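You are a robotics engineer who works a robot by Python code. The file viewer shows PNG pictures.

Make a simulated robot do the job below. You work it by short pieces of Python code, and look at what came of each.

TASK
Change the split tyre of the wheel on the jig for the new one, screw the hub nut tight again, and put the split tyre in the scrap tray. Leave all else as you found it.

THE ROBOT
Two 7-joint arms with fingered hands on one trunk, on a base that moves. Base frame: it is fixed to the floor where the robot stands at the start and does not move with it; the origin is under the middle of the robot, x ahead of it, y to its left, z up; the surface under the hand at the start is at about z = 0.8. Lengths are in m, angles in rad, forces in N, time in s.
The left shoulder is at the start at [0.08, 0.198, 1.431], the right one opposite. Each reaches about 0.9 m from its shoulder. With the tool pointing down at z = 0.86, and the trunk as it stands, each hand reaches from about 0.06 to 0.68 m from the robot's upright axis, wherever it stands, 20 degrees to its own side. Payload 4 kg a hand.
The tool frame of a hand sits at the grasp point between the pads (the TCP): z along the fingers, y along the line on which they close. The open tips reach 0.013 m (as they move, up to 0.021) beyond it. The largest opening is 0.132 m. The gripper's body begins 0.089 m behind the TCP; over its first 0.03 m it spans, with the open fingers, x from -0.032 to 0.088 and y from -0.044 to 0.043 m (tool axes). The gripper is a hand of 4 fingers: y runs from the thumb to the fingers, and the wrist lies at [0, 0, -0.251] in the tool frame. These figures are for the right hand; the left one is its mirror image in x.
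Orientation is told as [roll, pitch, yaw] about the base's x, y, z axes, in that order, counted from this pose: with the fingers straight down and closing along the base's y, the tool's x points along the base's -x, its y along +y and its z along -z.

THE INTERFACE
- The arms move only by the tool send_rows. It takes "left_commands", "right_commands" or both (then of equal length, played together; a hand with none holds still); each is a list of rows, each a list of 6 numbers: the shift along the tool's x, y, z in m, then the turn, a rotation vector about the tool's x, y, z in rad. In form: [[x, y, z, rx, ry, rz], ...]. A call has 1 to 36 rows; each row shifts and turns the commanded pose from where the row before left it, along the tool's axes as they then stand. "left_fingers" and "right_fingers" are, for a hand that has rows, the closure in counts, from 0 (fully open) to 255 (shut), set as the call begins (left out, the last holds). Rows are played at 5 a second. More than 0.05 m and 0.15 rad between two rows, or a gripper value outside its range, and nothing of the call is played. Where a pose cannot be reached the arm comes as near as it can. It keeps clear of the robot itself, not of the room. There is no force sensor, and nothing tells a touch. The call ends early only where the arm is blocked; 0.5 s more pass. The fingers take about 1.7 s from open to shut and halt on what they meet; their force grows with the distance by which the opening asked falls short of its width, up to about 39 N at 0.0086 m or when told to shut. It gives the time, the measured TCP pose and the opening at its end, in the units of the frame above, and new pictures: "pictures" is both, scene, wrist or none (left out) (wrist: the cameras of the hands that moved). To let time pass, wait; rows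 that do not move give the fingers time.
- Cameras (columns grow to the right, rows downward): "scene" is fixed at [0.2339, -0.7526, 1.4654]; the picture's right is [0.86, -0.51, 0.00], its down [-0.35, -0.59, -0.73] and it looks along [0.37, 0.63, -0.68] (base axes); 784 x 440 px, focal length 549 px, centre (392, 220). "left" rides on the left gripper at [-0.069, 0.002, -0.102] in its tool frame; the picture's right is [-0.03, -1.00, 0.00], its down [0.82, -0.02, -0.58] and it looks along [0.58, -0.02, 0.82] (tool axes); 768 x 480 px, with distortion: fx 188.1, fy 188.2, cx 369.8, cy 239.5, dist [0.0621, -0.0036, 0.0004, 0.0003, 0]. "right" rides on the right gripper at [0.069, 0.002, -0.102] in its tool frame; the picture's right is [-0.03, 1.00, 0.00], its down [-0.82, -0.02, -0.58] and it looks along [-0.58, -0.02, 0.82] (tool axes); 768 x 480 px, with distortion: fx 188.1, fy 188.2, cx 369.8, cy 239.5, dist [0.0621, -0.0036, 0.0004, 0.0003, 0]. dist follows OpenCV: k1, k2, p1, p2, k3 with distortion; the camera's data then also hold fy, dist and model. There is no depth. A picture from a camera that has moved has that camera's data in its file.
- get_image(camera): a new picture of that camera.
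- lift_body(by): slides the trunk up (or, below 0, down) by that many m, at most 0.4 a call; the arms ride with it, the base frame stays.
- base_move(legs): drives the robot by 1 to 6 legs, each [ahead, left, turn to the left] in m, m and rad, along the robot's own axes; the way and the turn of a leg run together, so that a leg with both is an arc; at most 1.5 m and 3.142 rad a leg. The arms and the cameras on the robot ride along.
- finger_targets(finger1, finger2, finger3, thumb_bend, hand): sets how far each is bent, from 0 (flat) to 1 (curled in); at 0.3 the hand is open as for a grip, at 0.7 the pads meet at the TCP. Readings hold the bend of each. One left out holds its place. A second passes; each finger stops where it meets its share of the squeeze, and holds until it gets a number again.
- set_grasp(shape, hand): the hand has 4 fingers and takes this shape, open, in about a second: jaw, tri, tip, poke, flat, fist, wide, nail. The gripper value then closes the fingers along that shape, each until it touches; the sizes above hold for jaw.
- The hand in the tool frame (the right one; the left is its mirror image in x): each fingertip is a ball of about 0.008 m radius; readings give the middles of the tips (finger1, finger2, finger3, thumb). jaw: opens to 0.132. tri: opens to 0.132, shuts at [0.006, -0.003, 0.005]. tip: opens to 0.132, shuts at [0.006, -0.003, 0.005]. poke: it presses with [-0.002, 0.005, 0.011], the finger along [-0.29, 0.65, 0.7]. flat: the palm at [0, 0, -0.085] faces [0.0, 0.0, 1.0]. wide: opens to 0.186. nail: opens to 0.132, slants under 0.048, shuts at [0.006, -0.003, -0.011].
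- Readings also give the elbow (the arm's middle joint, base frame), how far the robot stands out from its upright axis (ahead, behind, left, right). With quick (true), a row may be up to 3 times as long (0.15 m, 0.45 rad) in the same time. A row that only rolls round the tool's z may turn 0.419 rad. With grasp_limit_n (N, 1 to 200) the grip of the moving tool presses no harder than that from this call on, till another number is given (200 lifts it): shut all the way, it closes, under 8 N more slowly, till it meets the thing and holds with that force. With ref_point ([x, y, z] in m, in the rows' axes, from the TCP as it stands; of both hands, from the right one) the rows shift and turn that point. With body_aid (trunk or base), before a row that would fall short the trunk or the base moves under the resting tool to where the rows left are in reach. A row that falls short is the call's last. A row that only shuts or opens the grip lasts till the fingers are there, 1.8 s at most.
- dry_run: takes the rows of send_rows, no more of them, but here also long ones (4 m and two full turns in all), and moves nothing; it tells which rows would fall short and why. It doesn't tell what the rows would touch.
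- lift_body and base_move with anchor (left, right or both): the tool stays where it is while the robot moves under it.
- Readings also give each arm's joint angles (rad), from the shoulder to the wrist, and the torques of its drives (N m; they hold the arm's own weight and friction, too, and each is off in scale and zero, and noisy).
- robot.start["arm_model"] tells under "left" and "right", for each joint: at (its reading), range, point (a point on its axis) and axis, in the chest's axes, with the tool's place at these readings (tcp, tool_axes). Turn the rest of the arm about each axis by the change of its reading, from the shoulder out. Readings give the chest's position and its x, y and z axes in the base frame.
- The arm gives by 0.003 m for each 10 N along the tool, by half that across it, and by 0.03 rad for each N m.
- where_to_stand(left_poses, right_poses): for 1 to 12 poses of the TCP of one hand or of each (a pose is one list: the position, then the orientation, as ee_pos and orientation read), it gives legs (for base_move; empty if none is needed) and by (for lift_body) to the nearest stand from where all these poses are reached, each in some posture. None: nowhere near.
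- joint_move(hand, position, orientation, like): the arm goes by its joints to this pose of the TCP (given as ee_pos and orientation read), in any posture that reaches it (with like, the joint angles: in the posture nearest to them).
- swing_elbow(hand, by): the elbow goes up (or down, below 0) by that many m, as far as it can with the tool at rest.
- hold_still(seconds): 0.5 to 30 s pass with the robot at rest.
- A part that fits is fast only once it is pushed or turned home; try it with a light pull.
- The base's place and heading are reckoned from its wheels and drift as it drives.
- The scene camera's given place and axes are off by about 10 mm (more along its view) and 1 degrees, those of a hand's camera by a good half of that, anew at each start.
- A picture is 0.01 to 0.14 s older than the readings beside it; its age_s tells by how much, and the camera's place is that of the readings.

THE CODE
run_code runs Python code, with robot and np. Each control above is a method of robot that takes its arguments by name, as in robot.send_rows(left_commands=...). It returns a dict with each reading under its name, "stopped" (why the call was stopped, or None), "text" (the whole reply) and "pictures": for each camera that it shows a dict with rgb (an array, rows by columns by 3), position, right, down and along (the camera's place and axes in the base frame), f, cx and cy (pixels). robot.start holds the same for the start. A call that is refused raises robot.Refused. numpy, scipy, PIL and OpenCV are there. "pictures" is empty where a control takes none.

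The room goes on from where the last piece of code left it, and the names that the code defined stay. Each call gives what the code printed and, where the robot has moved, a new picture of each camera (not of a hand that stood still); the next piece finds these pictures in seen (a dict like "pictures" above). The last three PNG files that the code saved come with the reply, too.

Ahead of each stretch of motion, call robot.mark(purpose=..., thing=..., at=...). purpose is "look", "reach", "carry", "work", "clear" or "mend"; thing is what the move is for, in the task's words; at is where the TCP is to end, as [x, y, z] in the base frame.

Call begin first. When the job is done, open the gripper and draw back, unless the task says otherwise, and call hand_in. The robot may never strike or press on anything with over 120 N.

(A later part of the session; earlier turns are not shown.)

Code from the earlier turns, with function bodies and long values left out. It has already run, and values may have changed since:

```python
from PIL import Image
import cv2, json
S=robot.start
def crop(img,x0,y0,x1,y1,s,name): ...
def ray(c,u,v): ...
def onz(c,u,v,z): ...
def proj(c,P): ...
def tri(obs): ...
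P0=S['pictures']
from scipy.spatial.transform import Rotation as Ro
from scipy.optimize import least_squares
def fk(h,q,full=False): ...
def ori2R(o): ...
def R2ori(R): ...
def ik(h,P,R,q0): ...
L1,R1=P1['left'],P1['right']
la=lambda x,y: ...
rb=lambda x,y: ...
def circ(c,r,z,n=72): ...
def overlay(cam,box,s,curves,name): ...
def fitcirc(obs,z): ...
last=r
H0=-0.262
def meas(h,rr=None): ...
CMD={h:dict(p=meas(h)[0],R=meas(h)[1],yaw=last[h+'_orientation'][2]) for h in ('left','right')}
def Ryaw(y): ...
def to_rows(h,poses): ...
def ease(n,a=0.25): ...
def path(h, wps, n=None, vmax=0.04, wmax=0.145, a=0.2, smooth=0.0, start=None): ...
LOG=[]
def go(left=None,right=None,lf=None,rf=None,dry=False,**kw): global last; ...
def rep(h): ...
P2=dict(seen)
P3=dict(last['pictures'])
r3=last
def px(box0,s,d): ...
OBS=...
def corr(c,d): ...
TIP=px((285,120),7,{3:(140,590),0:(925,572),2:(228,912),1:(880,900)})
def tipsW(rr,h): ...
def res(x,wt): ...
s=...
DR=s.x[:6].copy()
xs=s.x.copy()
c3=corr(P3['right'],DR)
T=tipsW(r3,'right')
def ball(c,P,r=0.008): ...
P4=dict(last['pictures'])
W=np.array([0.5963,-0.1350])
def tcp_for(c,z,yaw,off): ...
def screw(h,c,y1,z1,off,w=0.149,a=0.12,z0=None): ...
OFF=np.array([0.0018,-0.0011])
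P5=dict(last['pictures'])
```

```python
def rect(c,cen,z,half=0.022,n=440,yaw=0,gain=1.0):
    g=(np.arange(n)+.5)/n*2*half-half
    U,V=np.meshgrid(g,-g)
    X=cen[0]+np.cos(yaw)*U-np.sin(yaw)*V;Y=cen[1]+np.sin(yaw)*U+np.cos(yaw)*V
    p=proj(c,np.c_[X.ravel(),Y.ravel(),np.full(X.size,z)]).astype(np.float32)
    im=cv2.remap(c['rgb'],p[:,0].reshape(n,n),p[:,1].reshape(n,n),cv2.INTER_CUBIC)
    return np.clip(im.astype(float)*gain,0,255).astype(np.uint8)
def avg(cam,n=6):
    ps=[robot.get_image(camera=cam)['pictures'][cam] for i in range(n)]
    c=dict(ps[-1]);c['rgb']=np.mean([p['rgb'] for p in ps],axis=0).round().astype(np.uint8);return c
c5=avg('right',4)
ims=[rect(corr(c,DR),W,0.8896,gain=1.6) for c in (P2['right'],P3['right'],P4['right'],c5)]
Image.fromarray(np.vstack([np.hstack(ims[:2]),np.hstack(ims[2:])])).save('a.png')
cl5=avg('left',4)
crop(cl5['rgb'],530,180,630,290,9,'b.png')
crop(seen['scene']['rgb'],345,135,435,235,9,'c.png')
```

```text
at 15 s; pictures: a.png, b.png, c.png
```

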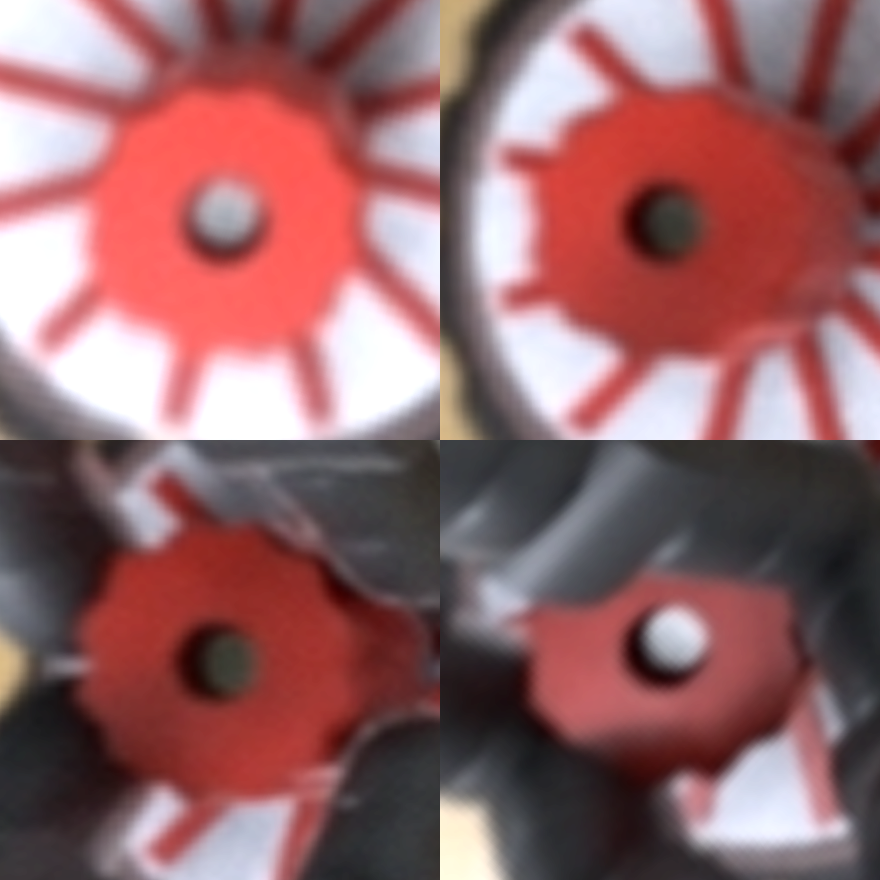

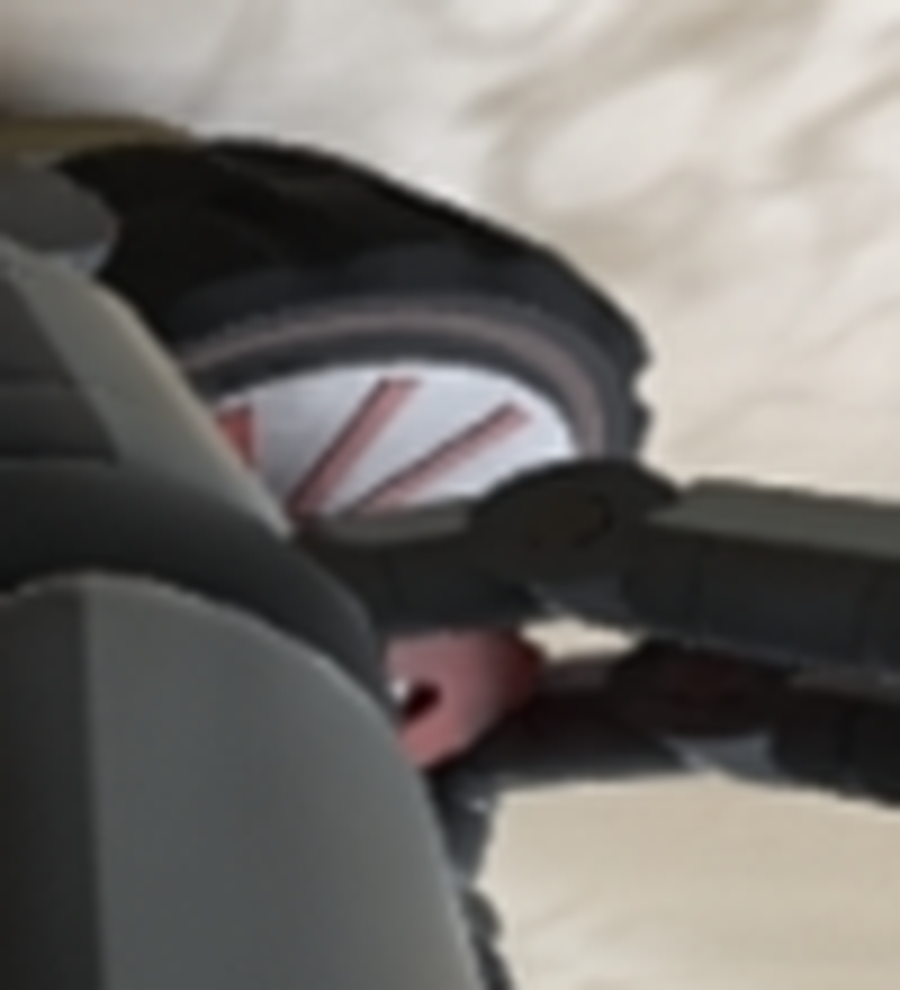

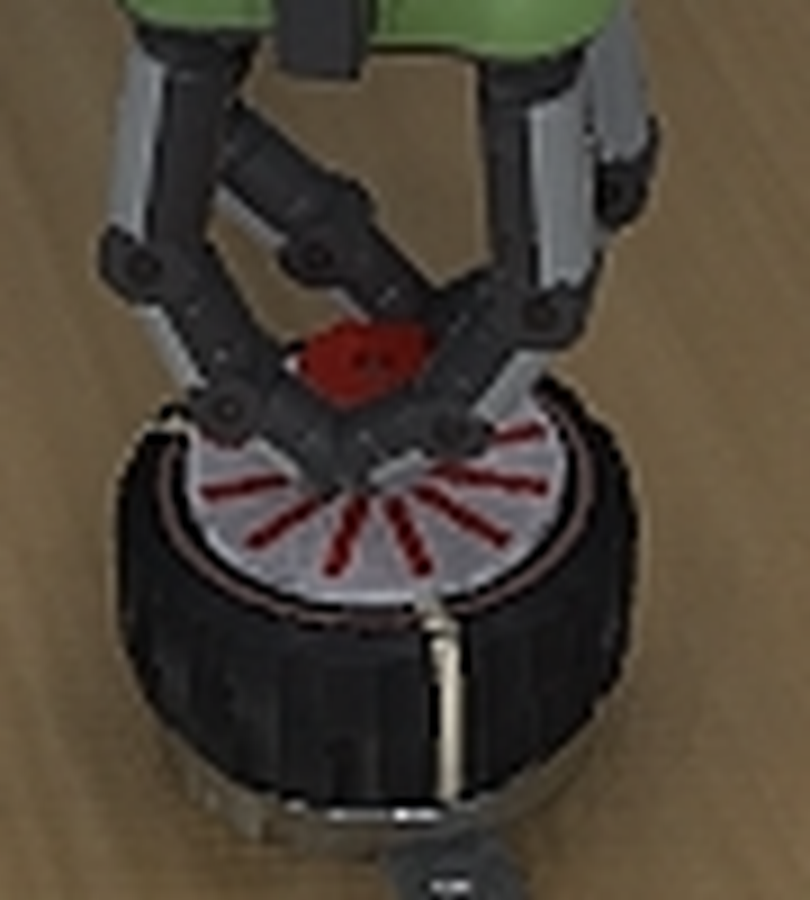

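```python
robot.mark(purpose="mend",thing="grip on the hub nut",at=list(CMD['right']['p']))
last=robot.set_grasp(shape='tip',hand='right')
rep('right');print(last['right_fingertips'],last['right_bend'])
c6=avg('right',4); r6=last
ims=[rect(corr(c,DR),W,0.8896,gain=1.3) for c in (P2['right'],P3['right'],P4['right'],c6)]
Image.fromarray(np.vstack([np.hstack(ims[:2]),np.hstack(ims[2:])])).save('a.png')
```

```text
t=16.2 right p=[ 0.5942 -0.1368  0.8857] err_mm=[-1.7  0.3 -1.6] yaw=-2.300 rot_err=[-0.001 -0.     0.002] gap=0.1191 q=[-0.55 -0.54  1.35  0.9   0.72 -2.11  1.74] tq=[0.55, 8.68, 12.63, 6.16, 0.05, 0.03, -0.03]
[[0.0175, 0.0696, 0.0066], [-0.0174, 0.0699, 0.007], [-0.018, -0.0679, 0.0068], [0.0189, -0.0689, 0.006]] [0.32, 0.32, 0.33, 0.34]
at 16 s; pictures: scene, right, a.png
```

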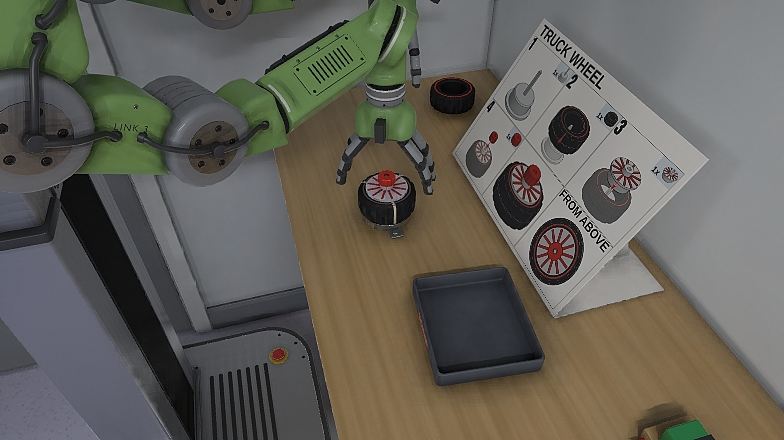

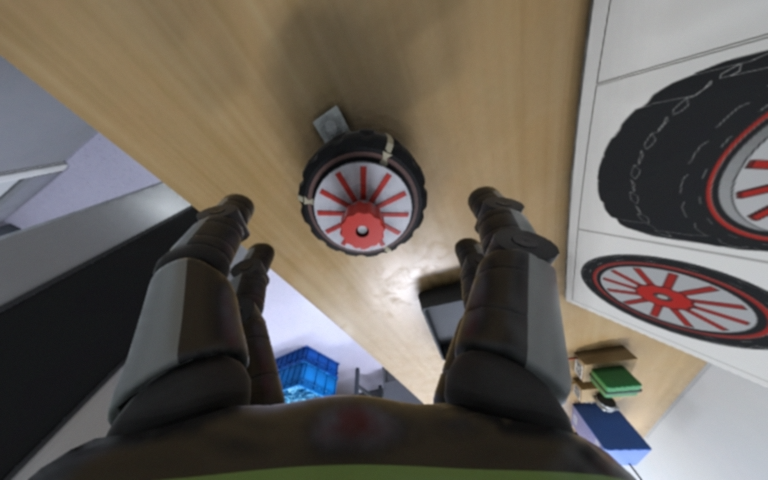

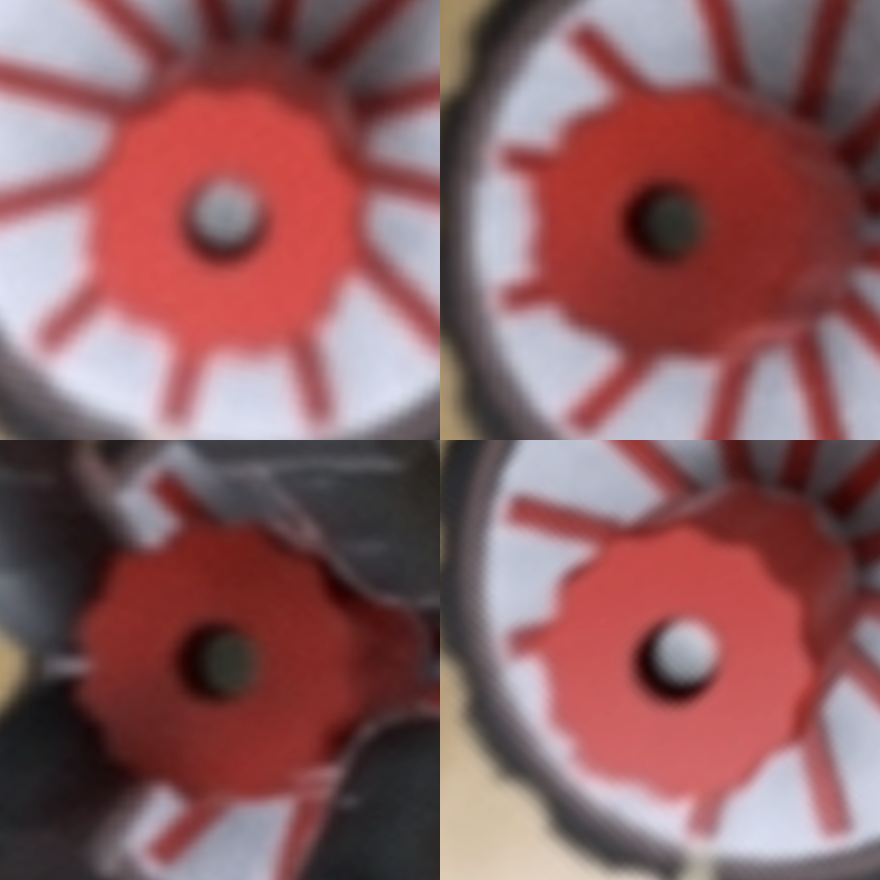

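```python
OFF=np.array([0.018,0.0])
tg=tcp_for(W,0.8885,-2.3,OFF)
robot.mark(purpose="reach",thing="hub nut",at=list(tg))
ps=path('right',[(*tg,-2.3)],n=5)
go(right=ps,rf=165,pictures='wrist')
print(last['right_fingertips'],last['right_bend'],last['chest position'])
r7=last;c7=avg('right',3)
crop(c7['rgb'],285,120,445,280,7,'a.png')
```

```text
t=18.0 right p=[ 0.582  -0.1484  0.889 ] err_mm=[-2.3  0.   0.5] yaw=-2.300 rot_err=[-0.001 -0.     0.002] gap=0.0582 q=[-0.52 -0.61  1.38  0.95  0.73 -2.12  1.72] tq=[0.4, 8.02, 12.75, 6.09, 0.13, 0.02, -0.1]
[[0.0183, 0.0343, 0.0067], [-0.0182, 0.0338, 0.0053], [-0.0176, -0.0339, 0.006], [0.018, -0.0401, 0.0061]] [0.54, 0.54, 0.54, 0.51] [0.2157, -0.0295, 1.3654]
at 18 s; pictures: scene, right, a.png
```

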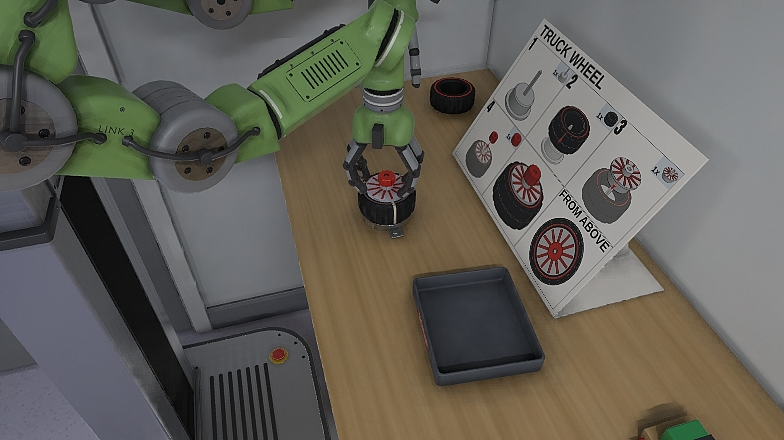

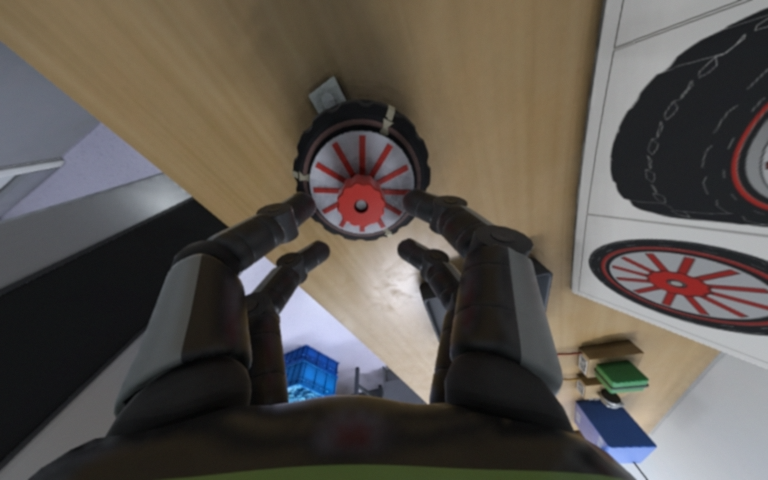

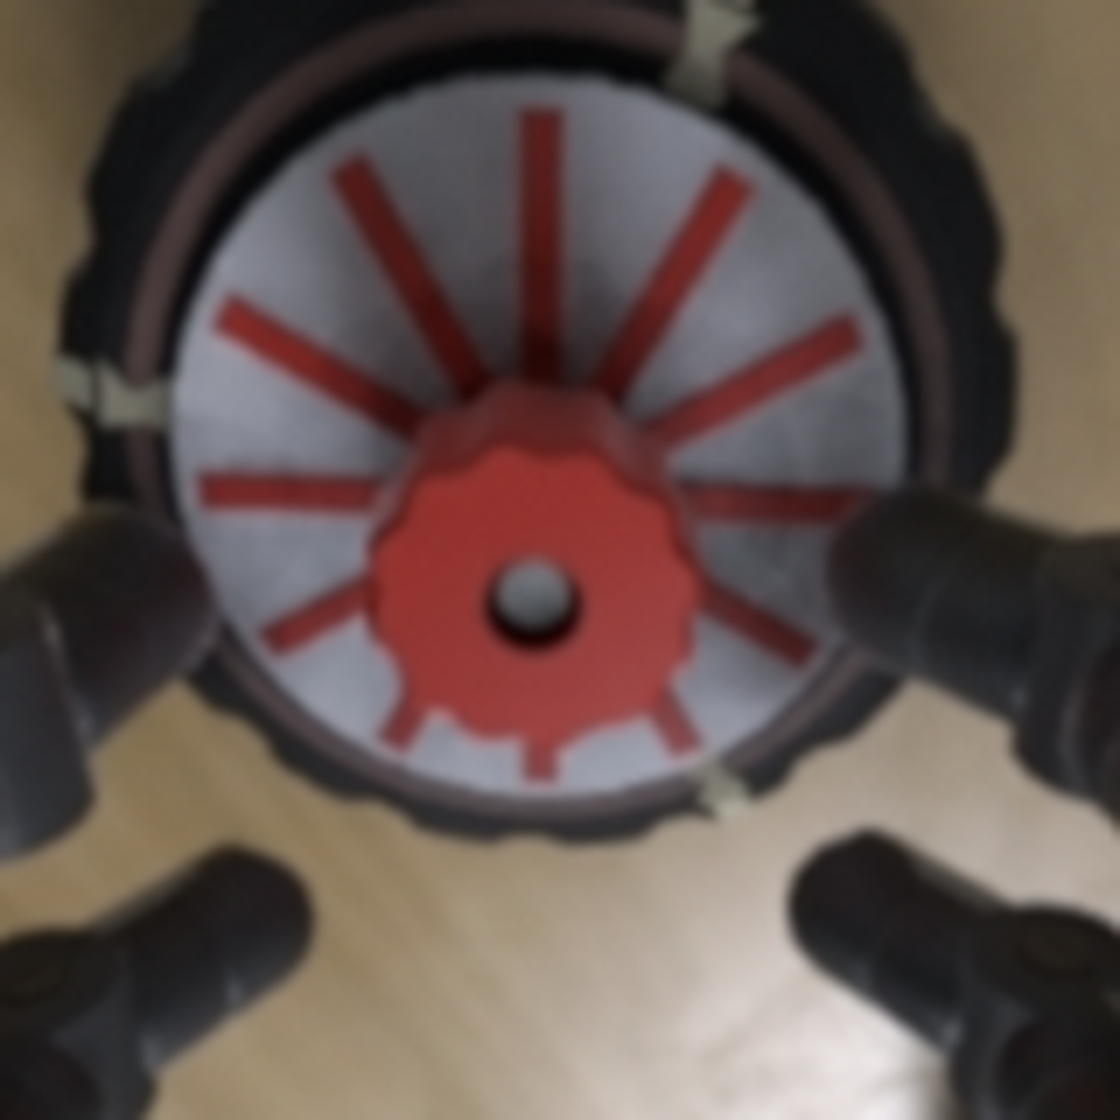

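```python
from scipy.ndimage import map_coordinates, gaussian_filter1d
def feat(c,kind):
    a=c['rgb'].astype(float)
    if kind=='lum': return a.mean(2)
    if kind=='blue': return a[...,2]
    if kind=='red': return a[...,0]-(a[...,1]+a[...,2])/2
    if kind=='r': return a[...,0]
def edges(c,cen,r,z,kind,sign,span=0.003,angs=None,thr=4):
    F=feat(c,kind);out=[]
    rs=np.linspace(r-span,r+span,41)
    for a in (np.linspace(0,2*np.pi,120,endpoint=False) if angs is None else angs):
        P=np.c_[cen[0]+rs*np.cos(a),cen[1]+rs*np.sin(a),np.full(41,z)];p=proj(c,P)
        v=map_coordinates(F,[p[:,1],p[:,0]],order=1);g=sign*np.gradient(gaussian_filter1d(v,2))
        i=np.argmax(g)
        if 1<i<39 and g[i]*10>thr:
            d=0.5*(g[i-1]-g[i+1])/(g[i-1]-2*g[i]+g[i+1]-1e-9);out.append(p[i]+(p[i+1]-p[i-1])/2*d)
    return np.array(out)
def rays(c,pts):
    K=np.array([[c['f'],0,c['cx']],[0,c.get('fy',c['f']),c['cy']],[0,0,1]])
    p=cv2.undistortPointsIter(np.array(pts,float).reshape(-1,1,2),K,np.array(c.get('dist',np.zeros(5))),None,None,(3,100,1e-9))[:,0]
    return np.outer(p[:,0],c['right'])+np.outer(p[:,1],c['down'])+np.array(c['along'])
def onzs(c,pts,z):
    d=rays(c,pts);return c['position']+d*((z-c['position'][2])/d[:,2])[:,None]
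def fitring(c,cen,r,z,kind,sign,free='r',span=0.003,thr=15,angs=None,it=3):
    x=np.array([cen[0],cen[1],r,z],float)
    for k in range(it):
        E=edges(c,x[:2],x[2],x[3],kind,sign,span if k==0 else min(span,0.002),angs,thr)
        idx=[0,1]+([2] if free=='r' else [3] if free=='z' else [])
        def f(v):
            y=x.copy();y[idx]=v;return (np.linalg.norm(onzs(c,E,y[3])[:,:2]-y[:2],axis=1)-y[2])*1000
        s=least_squares(f,x[idx],loss='cauchy',f_scale=0.2,x_scale=1e-3);x[idx]=s.x
    return x,len(E),np.median(np.abs(s.fun)),E
def tcpof(c,h='right'):
    # tool pose that goes with a hand picture
    A=np.array([c['right'],c['down'],c['along']]).T
    R=A@MOUNT[h][1].T;return np.array(c['position'])-R@MOUNT[h][0],R
MOUNT={}
for h in ('left','right'):
    c=P0[h];p,R=meas(h,S);MOUNT[h]=(R.T@(c['position']-p),R.T@np.array([c['right'],c['down'],c['along']]).T)
print(MOUNT)
for n,c in dict(P2=P2['right'],P3=P3['right'],c6=c6,c7=c7).items():
    x,ne,md,E=fitring(corr(c,DR),W,0.036,0.8655,'lum',-1)
    p,R=tcpof(c);print(n,x,ne,round(md,3),'tcp',p,'in tool',R.T@(np.r_[x[:2],x[3]]-p))
```

```text
{'left': (array([-0.069 ,  0.002 , -0.1021]), array([[-0.029 ,  0.8167,  0.5762],
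       [-0.9996, -0.0234, -0.0172],
       [-0.0004, -0.5765,  0.8172]])), 'right': (array([ 0.0664,  0.0022, -0.1032]), array([[-0.0253, -0.8169, -0.5763],
       [ 0.9997, -0.0203, -0.015 ],
       [ 0.0005, -0.5766,  0.8171]]))}
P2 [ 0.5968 -0.1349  0.0358  0.8655] 119 0.137 tcp [ 0.597  -0.1321  0.9585] in tool [-0.0025  0.0001  0.0931]
P3 [ 0.5971 -0.1352  0.0359  0.8655] 118 0.119 tcp [ 0.6007 -0.1344  0.9143] in tool [-0.0034  0.0007  0.0488]
c6 [ 0.5981 -0.1351  0.0355  0.8655] 120 0.091 tcp [ 0.5964 -0.1344  0.8854] in tool [0.0007 0.0017 0.0199]
c7 [ 0.5969 -0.134   0.0356  0.8655] 109 0.07 tcp [ 0.5843 -0.1453  0.8879] in tool [0.0168 0.0018 0.0224]
at 18 s; pictures: none, as the robot has not moved
```

```python
MOUNT['right']=(np.array([0.069,0.002,-0.102]),MOUNT['right'][1])
RF=0.0358
def wheelfit(c,D=None,h='right',verbose=True,z0=0.8655,c0=None):
    c2=corr(c,DR if D is None else D)
    x,ne,md,E=fitring(c2,W if c0 is None else c0,RF,z0,'lum',-1,free='z')
    p,R=tcpof(c,h);it=R.T@(np.r_[x[:2],x[3]]-p)
    if verbose: print('flange',x,ne,round(md,3),'tcp',p,'in tool',it)
    return c2,x,it
def nutz(c2,x,z0=0.89,rh=0.0042):
    y,ne,md,E=fitring(c2,x[:2],rh,z0,'red',1,free='r',span=0.003,thr=10)
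    o=c2['position'];d=np.r_[y[:2],z0]-o
    t=((x[:2]-o[:2])@d[:2])/(d[:2]@d[:2]);P=o+t*d
    return P[2]-x[3],y[2],np.linalg.norm(P[:2]-x[:2]),ne,md
for n,c in dict(P2=P2['right'],P3=P3['right'],c6=c6,c7=c7).items():
    c2,x,it=wheelfit(c);print(n,np.array(nutz(c2,x,x[3]+0.024)))
```

```text
flange [ 0.5968 -0.135   0.0358  0.8654] 119 0.137 tcp [ 0.5968 -0.1347  0.9597] in tool [ 0.0001 -0.0002  0.0944]
P2 [  0.024    0.0037   0.     120.       0.1415]
flange [ 0.5973 -0.1352  0.0358  0.8659] 118 0.118 tcp [ 0.5981 -0.1347  0.9154] in tool [-0.0006  0.0005  0.0496]
P3 [  0.0246   0.0037   0.0001 120.       0.0861]
flange [ 0.5978 -0.1354  0.0358  0.8646] 120 0.092 tcp [ 0.5948 -0.1365  0.8866] in tool [0.0028 0.0014 0.022 ]
c6 [  0.0242   0.0039   0.     120.       0.1607]
flange [ 0.5967 -0.1342  0.0358  0.8649] 109 0.071 tcp [ 0.5827 -0.1474  0.889 ] in tool [0.0192 0.0016 0.0241]
c7 [  0.0248   0.0039   0.     120.       0.0926]
at 18 s; pictures: none, as the robot has not moved
```

```python
W=np.array([0.5970,-0.1350]);ZF=0.8653
def sync(it,h='right',ref=None):
    ref=np.r_[W,ZF] if ref is None else ref
    p=ref-CMD[h]['R']@it
    print('sync by mm',((p-CMD[h]['p'])*1000).round(1));CMD[h]['p']=p
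sync(np.array([0.0192,0.0016,0.0241]))
tg=tcp_for(W,0.888,-2.3,OFF)
robot.mark(purpose="reach",thing="hub nut",at=list(tg))
go(right=[(tg,-2.3)]*5,rf=255,grasp_limit_n=200,pictures='wrist')
print(last['right_fingertips'],last['right_bend'])
c8=last['pictures']['right']
c2,x,it=wheelfit(c8);print(np.array(nutz(c2,x,x[3]+0.024)))
crop(c8['rgb'],285,120,445,280,7,'a.png')
```

```text
sync by mm [-1.3  0.2  0.9]
t=19.7 right p=[ 0.585  -0.1481  0.8868] err_mm=[-0.   0.3 -1.2] yaw=-2.300 rot_err=[-0.002  0.001  0.002] gap=0.0218 q=[-0.52 -0.6   1.37  0.94  0.72 -2.12  1.71] tq=[-0.28, 7.67, 12.81, 6.92, -0.07, 0.07, -0.01]
[[0.0183, 0.0228, 0.0049], [-0.0184, 0.0114, 0.0051], [-0.0176, -0.0105, 0.004], [0.0185, -0.0221, 0.0046]] [0.62, 0.68, 0.68, 0.61]
flange [ 0.5979 -0.1355  0.0358  0.8648] 96 0.084 tcp [ 0.5854 -0.1485  0.887 ] in tool [0.0181 0.0006 0.0222]
[  0.0247   0.0039   0.     120.       0.0854]
at 20 s; pictures: scene, right, a.png
```

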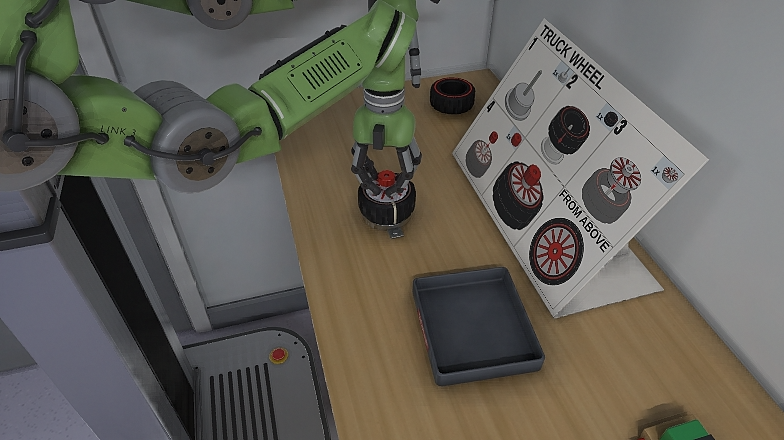

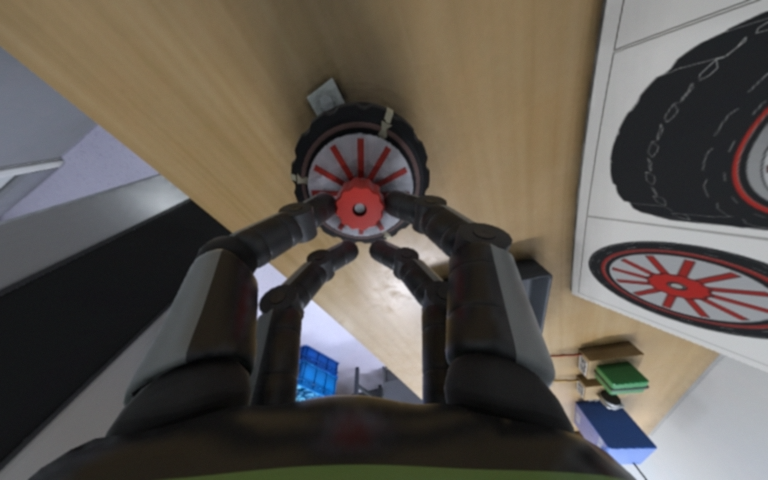

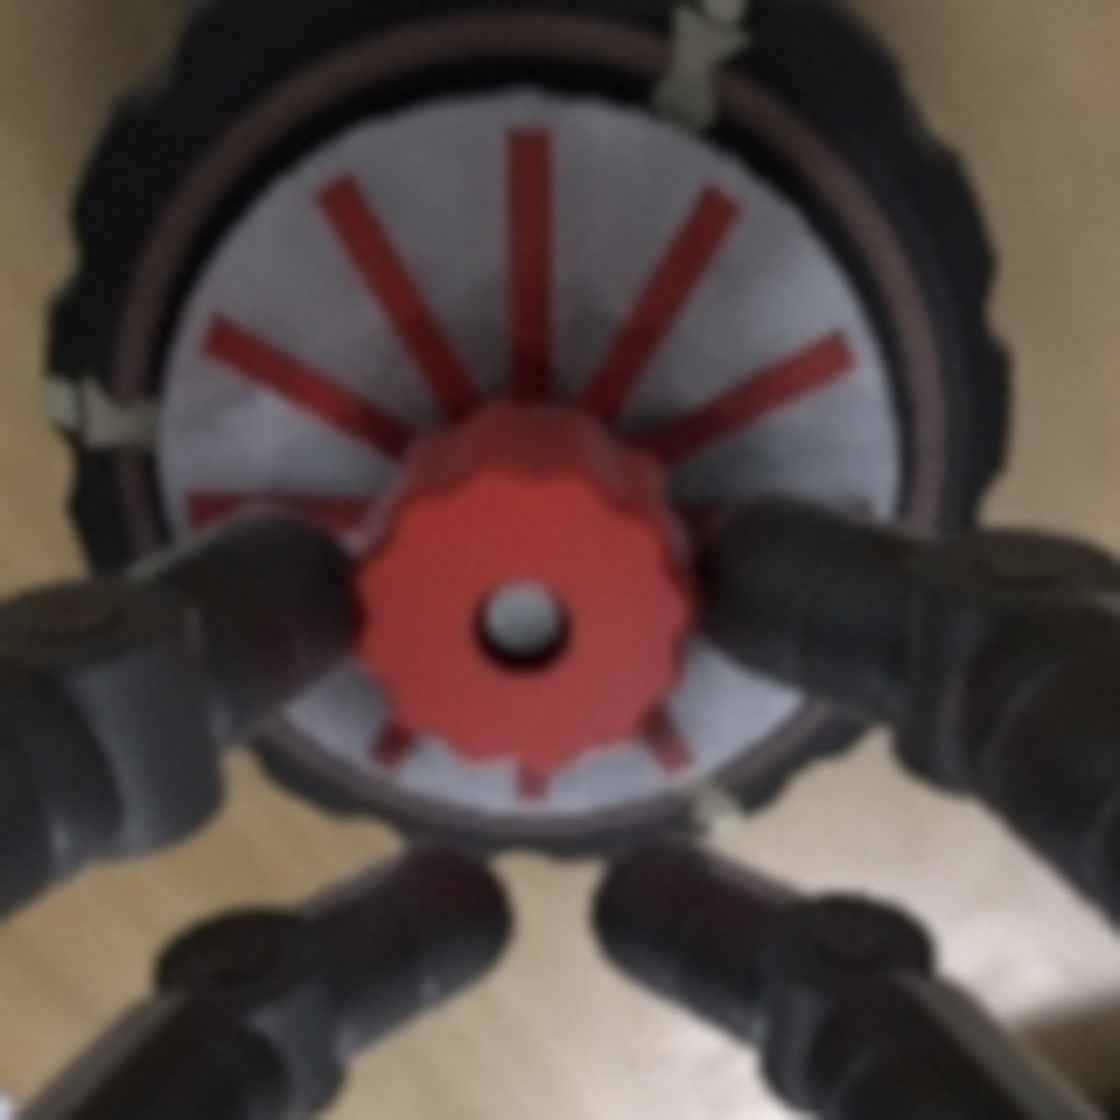

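```python
OFF=np.array([0.0182,0.0004])
def look(name='a.png',n=1,z0=0.025):
    c=avg('right',n)
    c2,x,it=wheelfit(c);print('nut',np.array(nutz(c2,x,x[3]+z0)),'tips',last['right_fingertips'])
    crop(c['rgb'],285,120,445,280,6,name);return c,x,it
robot.mark(purpose="work",thing="unscrew the hub nut",at=list(tcp_for(W,0.889,-0.3,OFF)))
go(right=screw('right',W,-0.3,0.8888,OFF))
c9,x,it=look()
```

```text
t=23.2 right p=[ 0.6133 -0.1417  0.8878] err_mm=[-1.  -0.9 -1. ] yaw=-0.300 rot_err=[-0.001 -0.005  0.003] gap=0.0169 q=[-0.52 -0.37  1.1   1.09  0.83 -2.28 -0.18] tq=[1.27, 12.5, 15.27, 8.4, -0.64, -0.39, -0.06]
flange [ 0.5963 -0.1336  0.0358  0.8653] 97 0.073 tcp [ 0.6139 -0.1408  0.8881] in tool [0.019  0.0016 0.0227]
nut [  0.0254   0.0038   0.     120.       0.1425] tips [[0.0174, 0.0185, 0.0039], [-0.0183, 0.0039, 0.0037], [-0.0179, -0.0042, 0.004], [0.0183, -0.0187, 0.0039]]
at 24 s; pictures: scene, right, a.png
```

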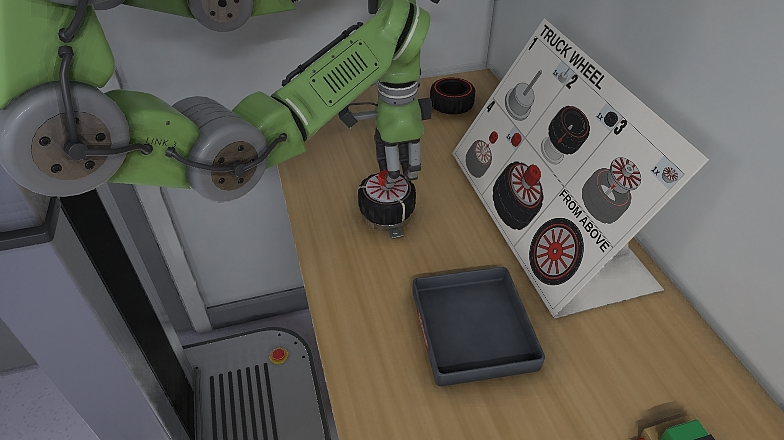

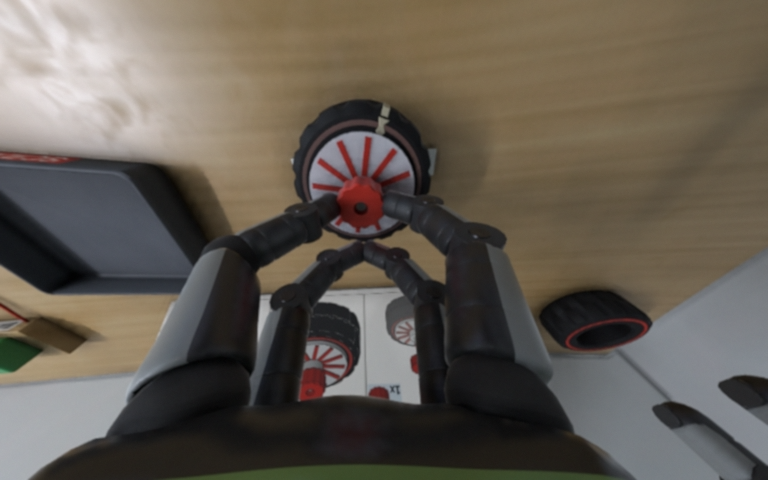

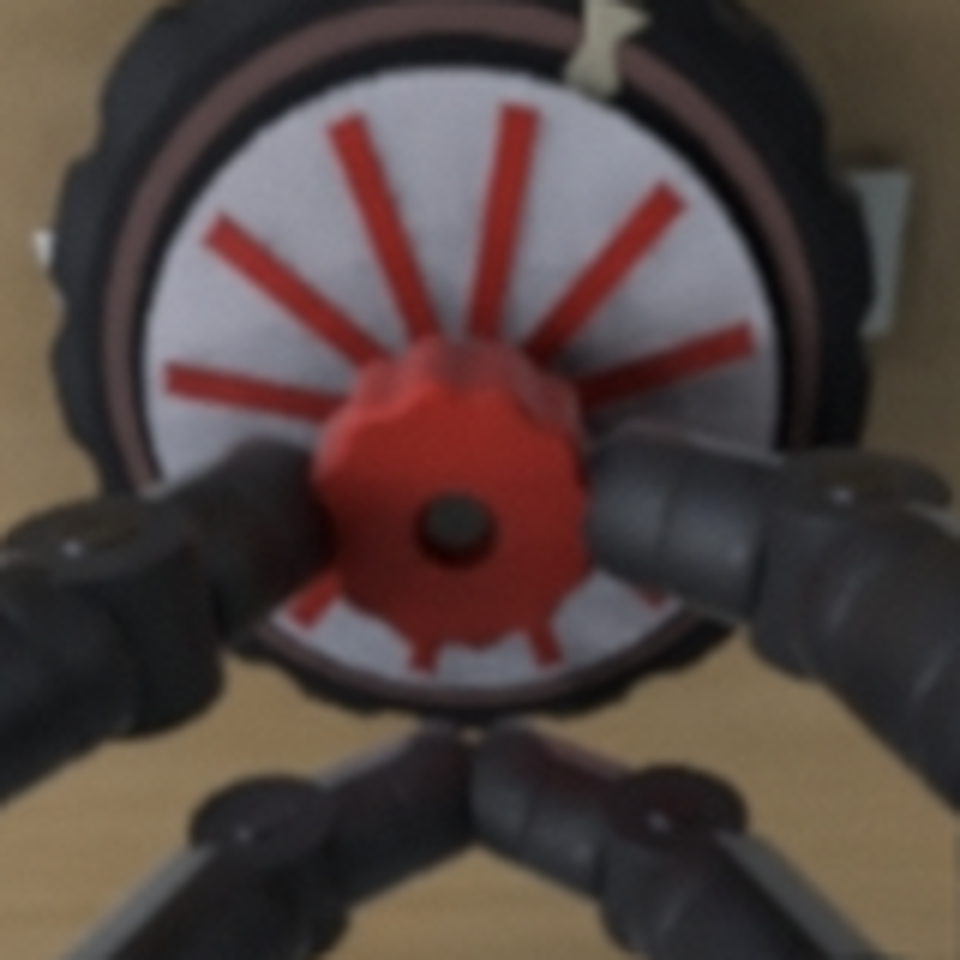

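```python
robot.mark(purpose="work",thing="unscrew the hub nut",at=list(tcp_for(W,0.890,2.25,OFF)))
go(right=screw('right',W,2.25,0.8903,OFF))
c10,x,it=look(n=2,z0=0.026)
```

```text
t=28.7 right p=[ 0.5853 -0.1213  0.8889] err_mm=[-0.6 -0.7 -1.4] yaw=2.250 rot_err=[-0.004  0.     0.003] gap=0.0171 q=[-0.6  -0.29  0.8   1.43  1.01 -2.54 -2.48] tq=[-0.56, 10.0, 12.23, 6.96, -0.09, 0.21, -0.06]
flange [ 0.5965 -0.1356  0.0358  0.8671] 96 0.088 tcp [ 0.5864 -0.1207  0.8894] in tool [0.0179 0.0015 0.0224]
nut [  0.0254   0.0039   0.0002 120.       0.0719] tips [[0.0174, 0.0185, 0.0039], [-0.0183, 0.0039, 0.0037], [-0.0179, -0.0042, 0.004], [0.0172, -0.0191, 0.0041]]
at 29 s; pictures: scene, right, a.png
```

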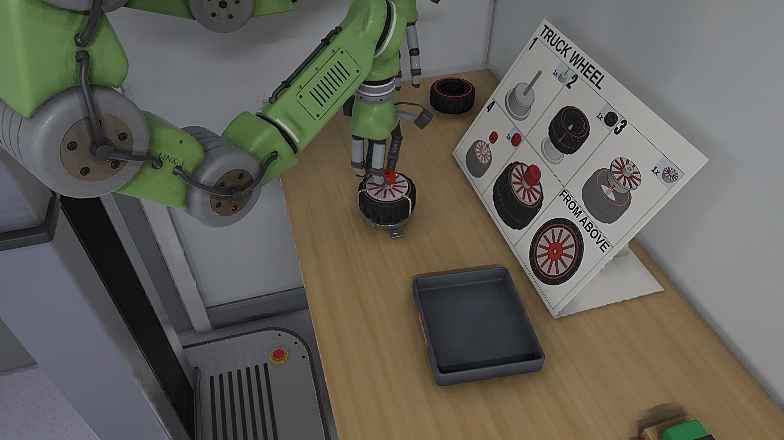

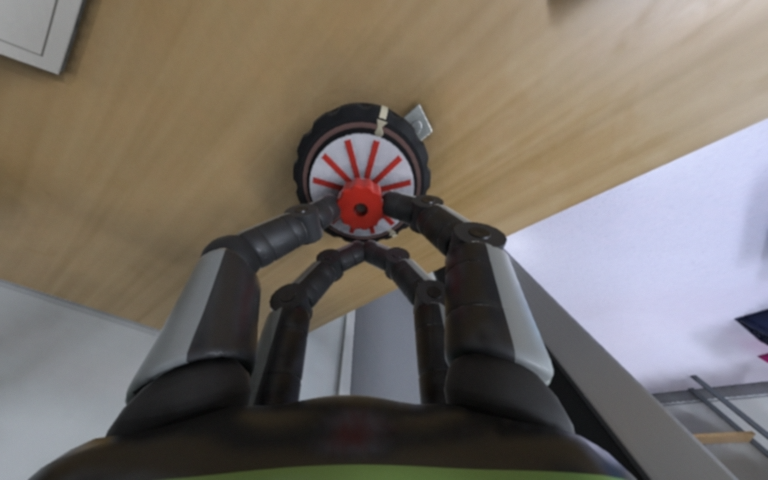

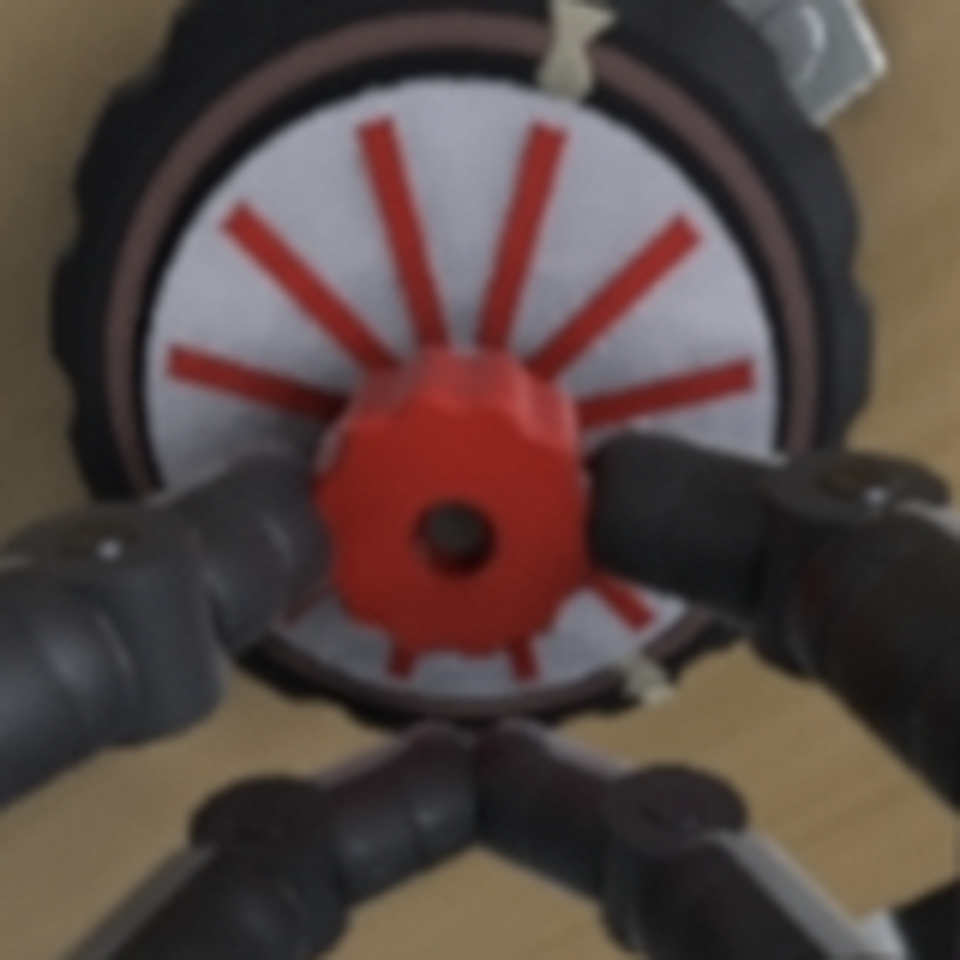

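```python
def roll(h,y1,off,fing,wait=2,w=0.36,dz=0.0,**kw):
    # pure roll about the point off (tool frame)
    global last
    y0=CMD[h]['yaw'];n=int(np.ceil(abs(y1-y0)/w))
    while np.diff(np.r_[0,ease(n,0.2)]).max()*abs(y1-y0)>w: n+=1
    rows=[[0,0,-dz/wait,0,0,0]]*wait if wait else []
    rows=rows+[[0,0,0,0,0,float(-(y1-y0)*d)] for d in np.diff(np.r_[0,ease(n,0.2)])]
    c=CMD[h]['p']+CMD[h]['R']@np.r_[off,0]
    a={h+'_commands':rows}
    if fing is not None: a[h+'_fingers']=fing
    last=robot.send_rows(ref_point=[float(off[0]),float(off[1]),0.0],**a,**kw);LOG.append(last)
    CMD[h]=dict(p=tcp_for(c[:2],c[2]+dz,y1,off),R=Ryaw(y1),yaw=y1);rep(h)
    if last['stopped']: print('STOPPED',last['text'])
robot.mark(purpose="reach",thing="hub nut, for the next stroke",at=list(tcp_for(W,0.891,-3.0,OFF)))
try:
    roll('right',-3.0,OFF,170,wait=3,dz=0.001)
except robot.Refused as e: print(e)
c11,x,it=look(n=2,z0=0.026)
```

```text
row 5 steps farther than a row can; nothing moved
flange [ 0.5965 -0.1356  0.0358  0.8671] 95 0.085 tcp [ 0.5864 -0.1207  0.8894] in tool [0.0179 0.0015 0.0224]
nut [  0.0253   0.0039   0.0002 120.       0.0524] tips [[0.0174, 0.0185, 0.0039], [-0.0183, 0.0039, 0.0037], [-0.0179, -0.0042, 0.004], [0.0172, -0.0191, 0.0041]]
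at 29 s; pictures: scene, a.png
```

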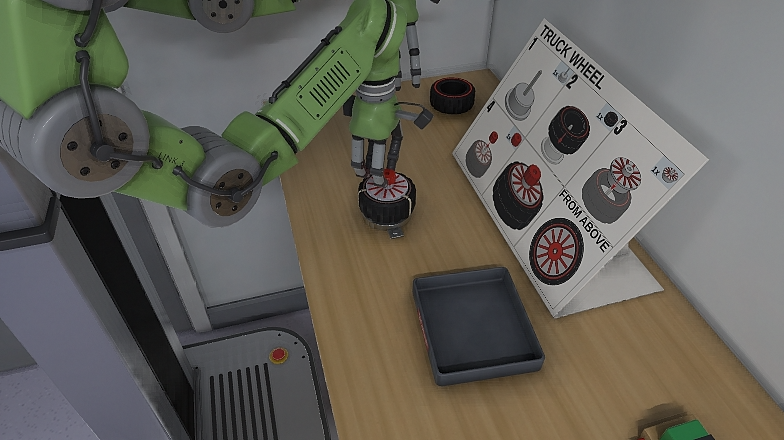

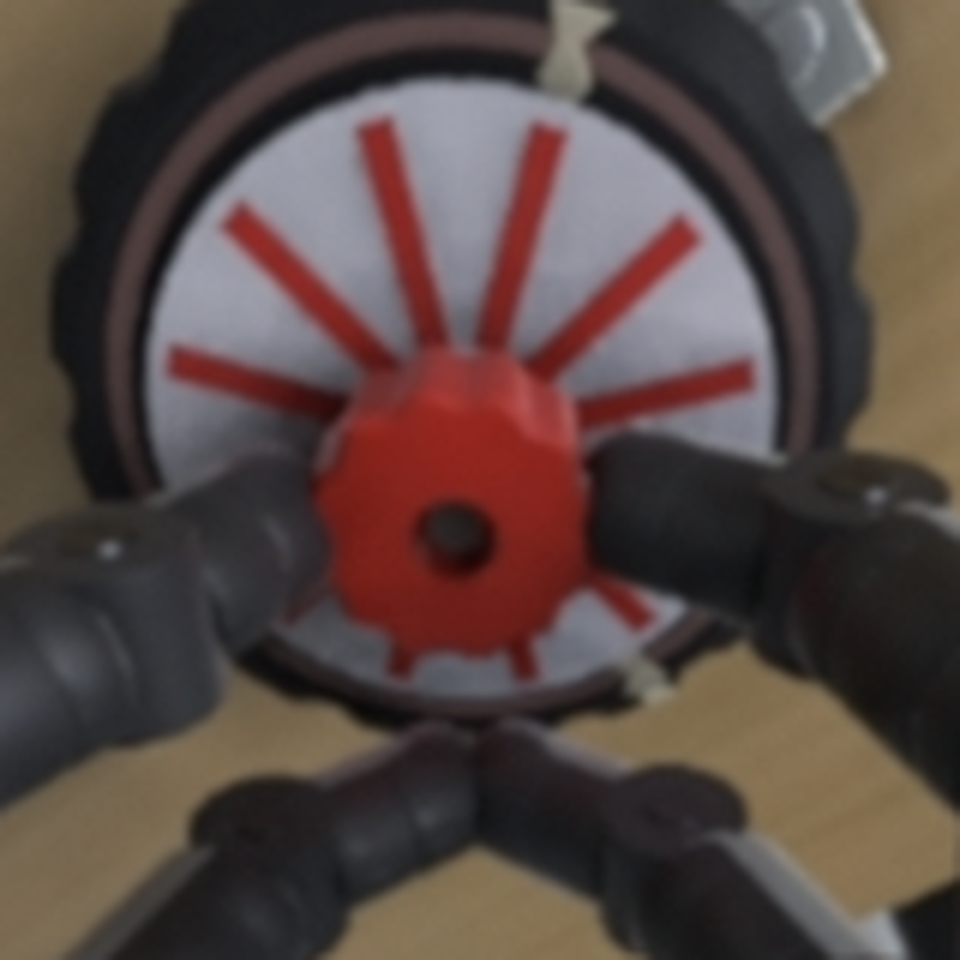

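```python
def swing(h,c,y1,z1,off0,off1,wait=3,w=0.38):
    y0=CMD[h]['yaw'];z0=CMD[h]['p'][2];sg=np.sign(y1-y0)
    ps=[(CMD[h]['p'].copy(),y0)]*wait
    st=[0.07,0.13,0.149];y=y0
    for i,d in enumerate(st):
        y+=sg*d;u=(i+1)/3;ps.append((tcp_for(c,z0+(z1-z0)*u,y,off0*(1-u)),y))
    rem=abs(y1-y0)-2*sum(st);n=int(np.ceil((rem-0.5)/w));mid=[0.25]+[(rem-0.5)/n]*n+[0.25]
    p=ps[-1][0]
    for d in mid: y+=sg*d;ps.append((p,y))
    for i,d in enumerate(st[::-1]):
        y+=sg*d;u=[0.4,0.8,1][i];ps.append((tcp_for(c,z1,y,off1*u),y))
    return ps
robot.mark(purpose="reach",thing="hub nut, for the next stroke",at=list(tcp_for(W,0.8915,-3.0,OFF)))
go(right=swing('right',W,-3.0,0.8915,OFF,OFF),rf=160)
c11,x,it=look(n=2,z0=0.026)
```

```text
t=34.5 right p=[ 0.578  -0.1358  0.8906] err_mm=[-0.9  1.4 -0.9] yaw=-3.000 rot_err=[ 0.002 -0.002  0.   ] gap=0.0502 q=[-0.56 -0.69  1.55  0.84  0.72 -2.11  2.45] tq=[-0.24, 7.48, 13.16, 5.93, 0.05, 0.04, -0.06]
flange [ 0.5959 -0.1346  0.0358  0.8637] 111 0.079 tcp [ 0.5774 -0.1349  0.8896] in tool [0.0185 0.0022 0.0258]
nut [  0.0257   0.0039   0.     120.       0.082 ] tips [[0.0177, 0.0335, 0.0052], [-0.0176, 0.0325, 0.0051], [-0.018, -0.0321, 0.0049], [0.0183, -0.0324, 0.0054]]
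at 35 s; pictures: scene, right, a.png
```

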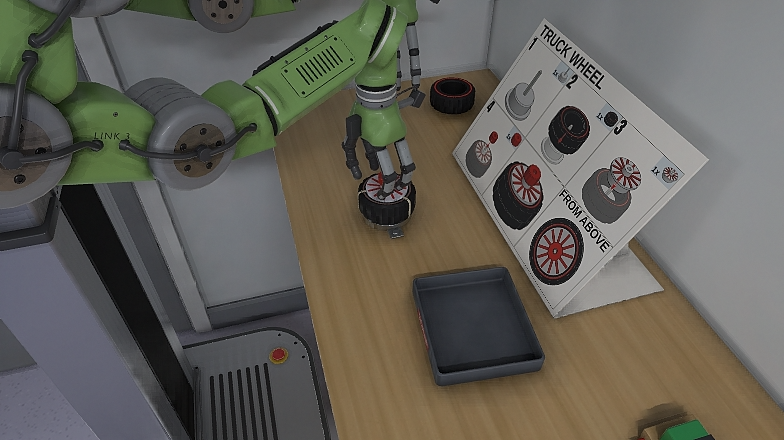

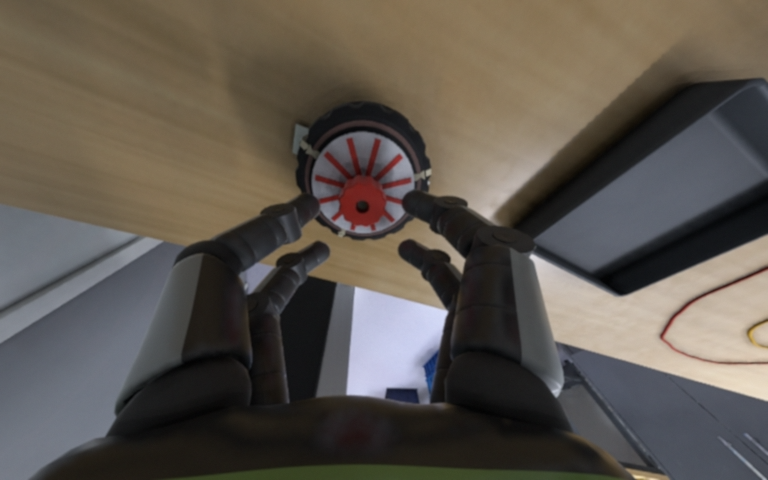

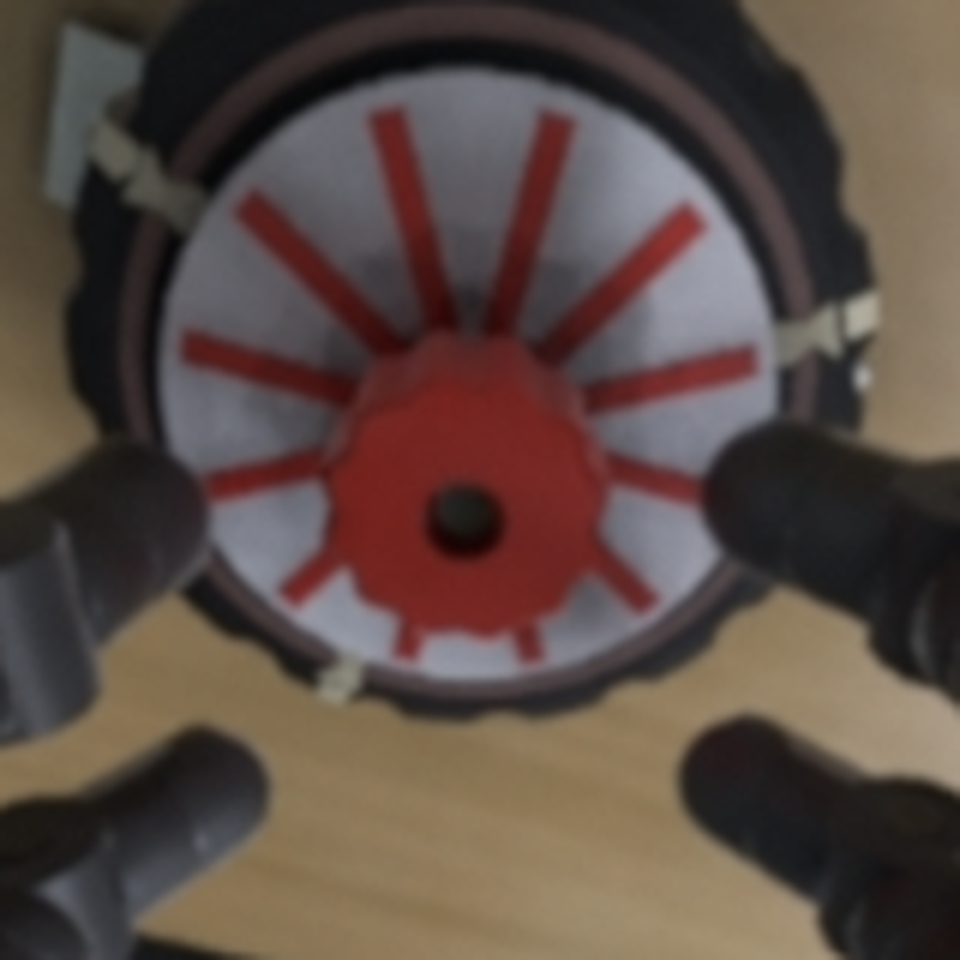

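```python
def grip(h,f=255,**kw):
    return go(**{h:[(CMD[h]['p'].copy(),CMD[h]['yaw'])],h[0]+'f':f},**kw)
def screw(h,c,y1,z1,off,w=0.149,z0=None):
    y0=CMD[h]['yaw'];z0=CMD[h]['p'][2] if z0 is None else z0;D=abs(y1-y0)
    n=max(1,int(np.ceil((D-0.15)/w)));st=np.r_[0.075,[(D-0.15)/n]*n,0.075]
    return [(tcp_for(c,z0+(z1-z0)*u,y0+(y1-y0)*u,off),y0+(y1-y0)*u) for u in np.cumsum(st)/st.sum()]
OFF=np.array([0.0182,0.0010])
robot.mark(purpose="work",thing="unscrew the hub nut",at=list(tcp_for(W,0.8935,2.2,OFF)))
grip('right')
go(right=screw('right',W,2.2,0.8935,OFF))
c12,x,it=look(n=2,z0=0.027)
```

```text
t=36.2 right p=[ 0.5792 -0.1372  0.8902] err_mm=[ 0.3 -0.  -1.3] yaw=-3.000 rot_err=[0.003 0.002 0.002] gap=0.0222 q=[-0.56 -0.68  1.55  0.84  0.72 -2.11  2.45] tq=[-0.22, 7.79, 13.26, 6.25, 0.03, 0.16, -0.02]
t=44.2 right p=[ 0.5868 -0.1203  0.8935] err_mm=[-0.3 -0.6  0. ] yaw=2.200 rot_err=[-0.002 -0.001 -0.004] gap=0.0172 q=[-0.6  -0.28  0.83  1.45  1.12 -2.67 -2.31] tq=[-0.58, 10.94, 12.96, 7.61, -0.13, 0.09, -0.07]
flange [ 0.5951 -0.1354  0.0358  0.8684] 94 0.066 tcp [ 0.5861 -0.1192  0.8939] in tool [0.0183 0.0021 0.0256]
nut [  0.0268   0.0039   0.0002 120.       0.0708] tips [[0.0179, 0.0183, 0.0039], [-0.019, 0.0064, 0.0037], [-0.0183, -0.0028, 0.0039], [0.0175, -0.0184, 0.0047]]
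at 44 s; pictures: scene, right, a.png
```

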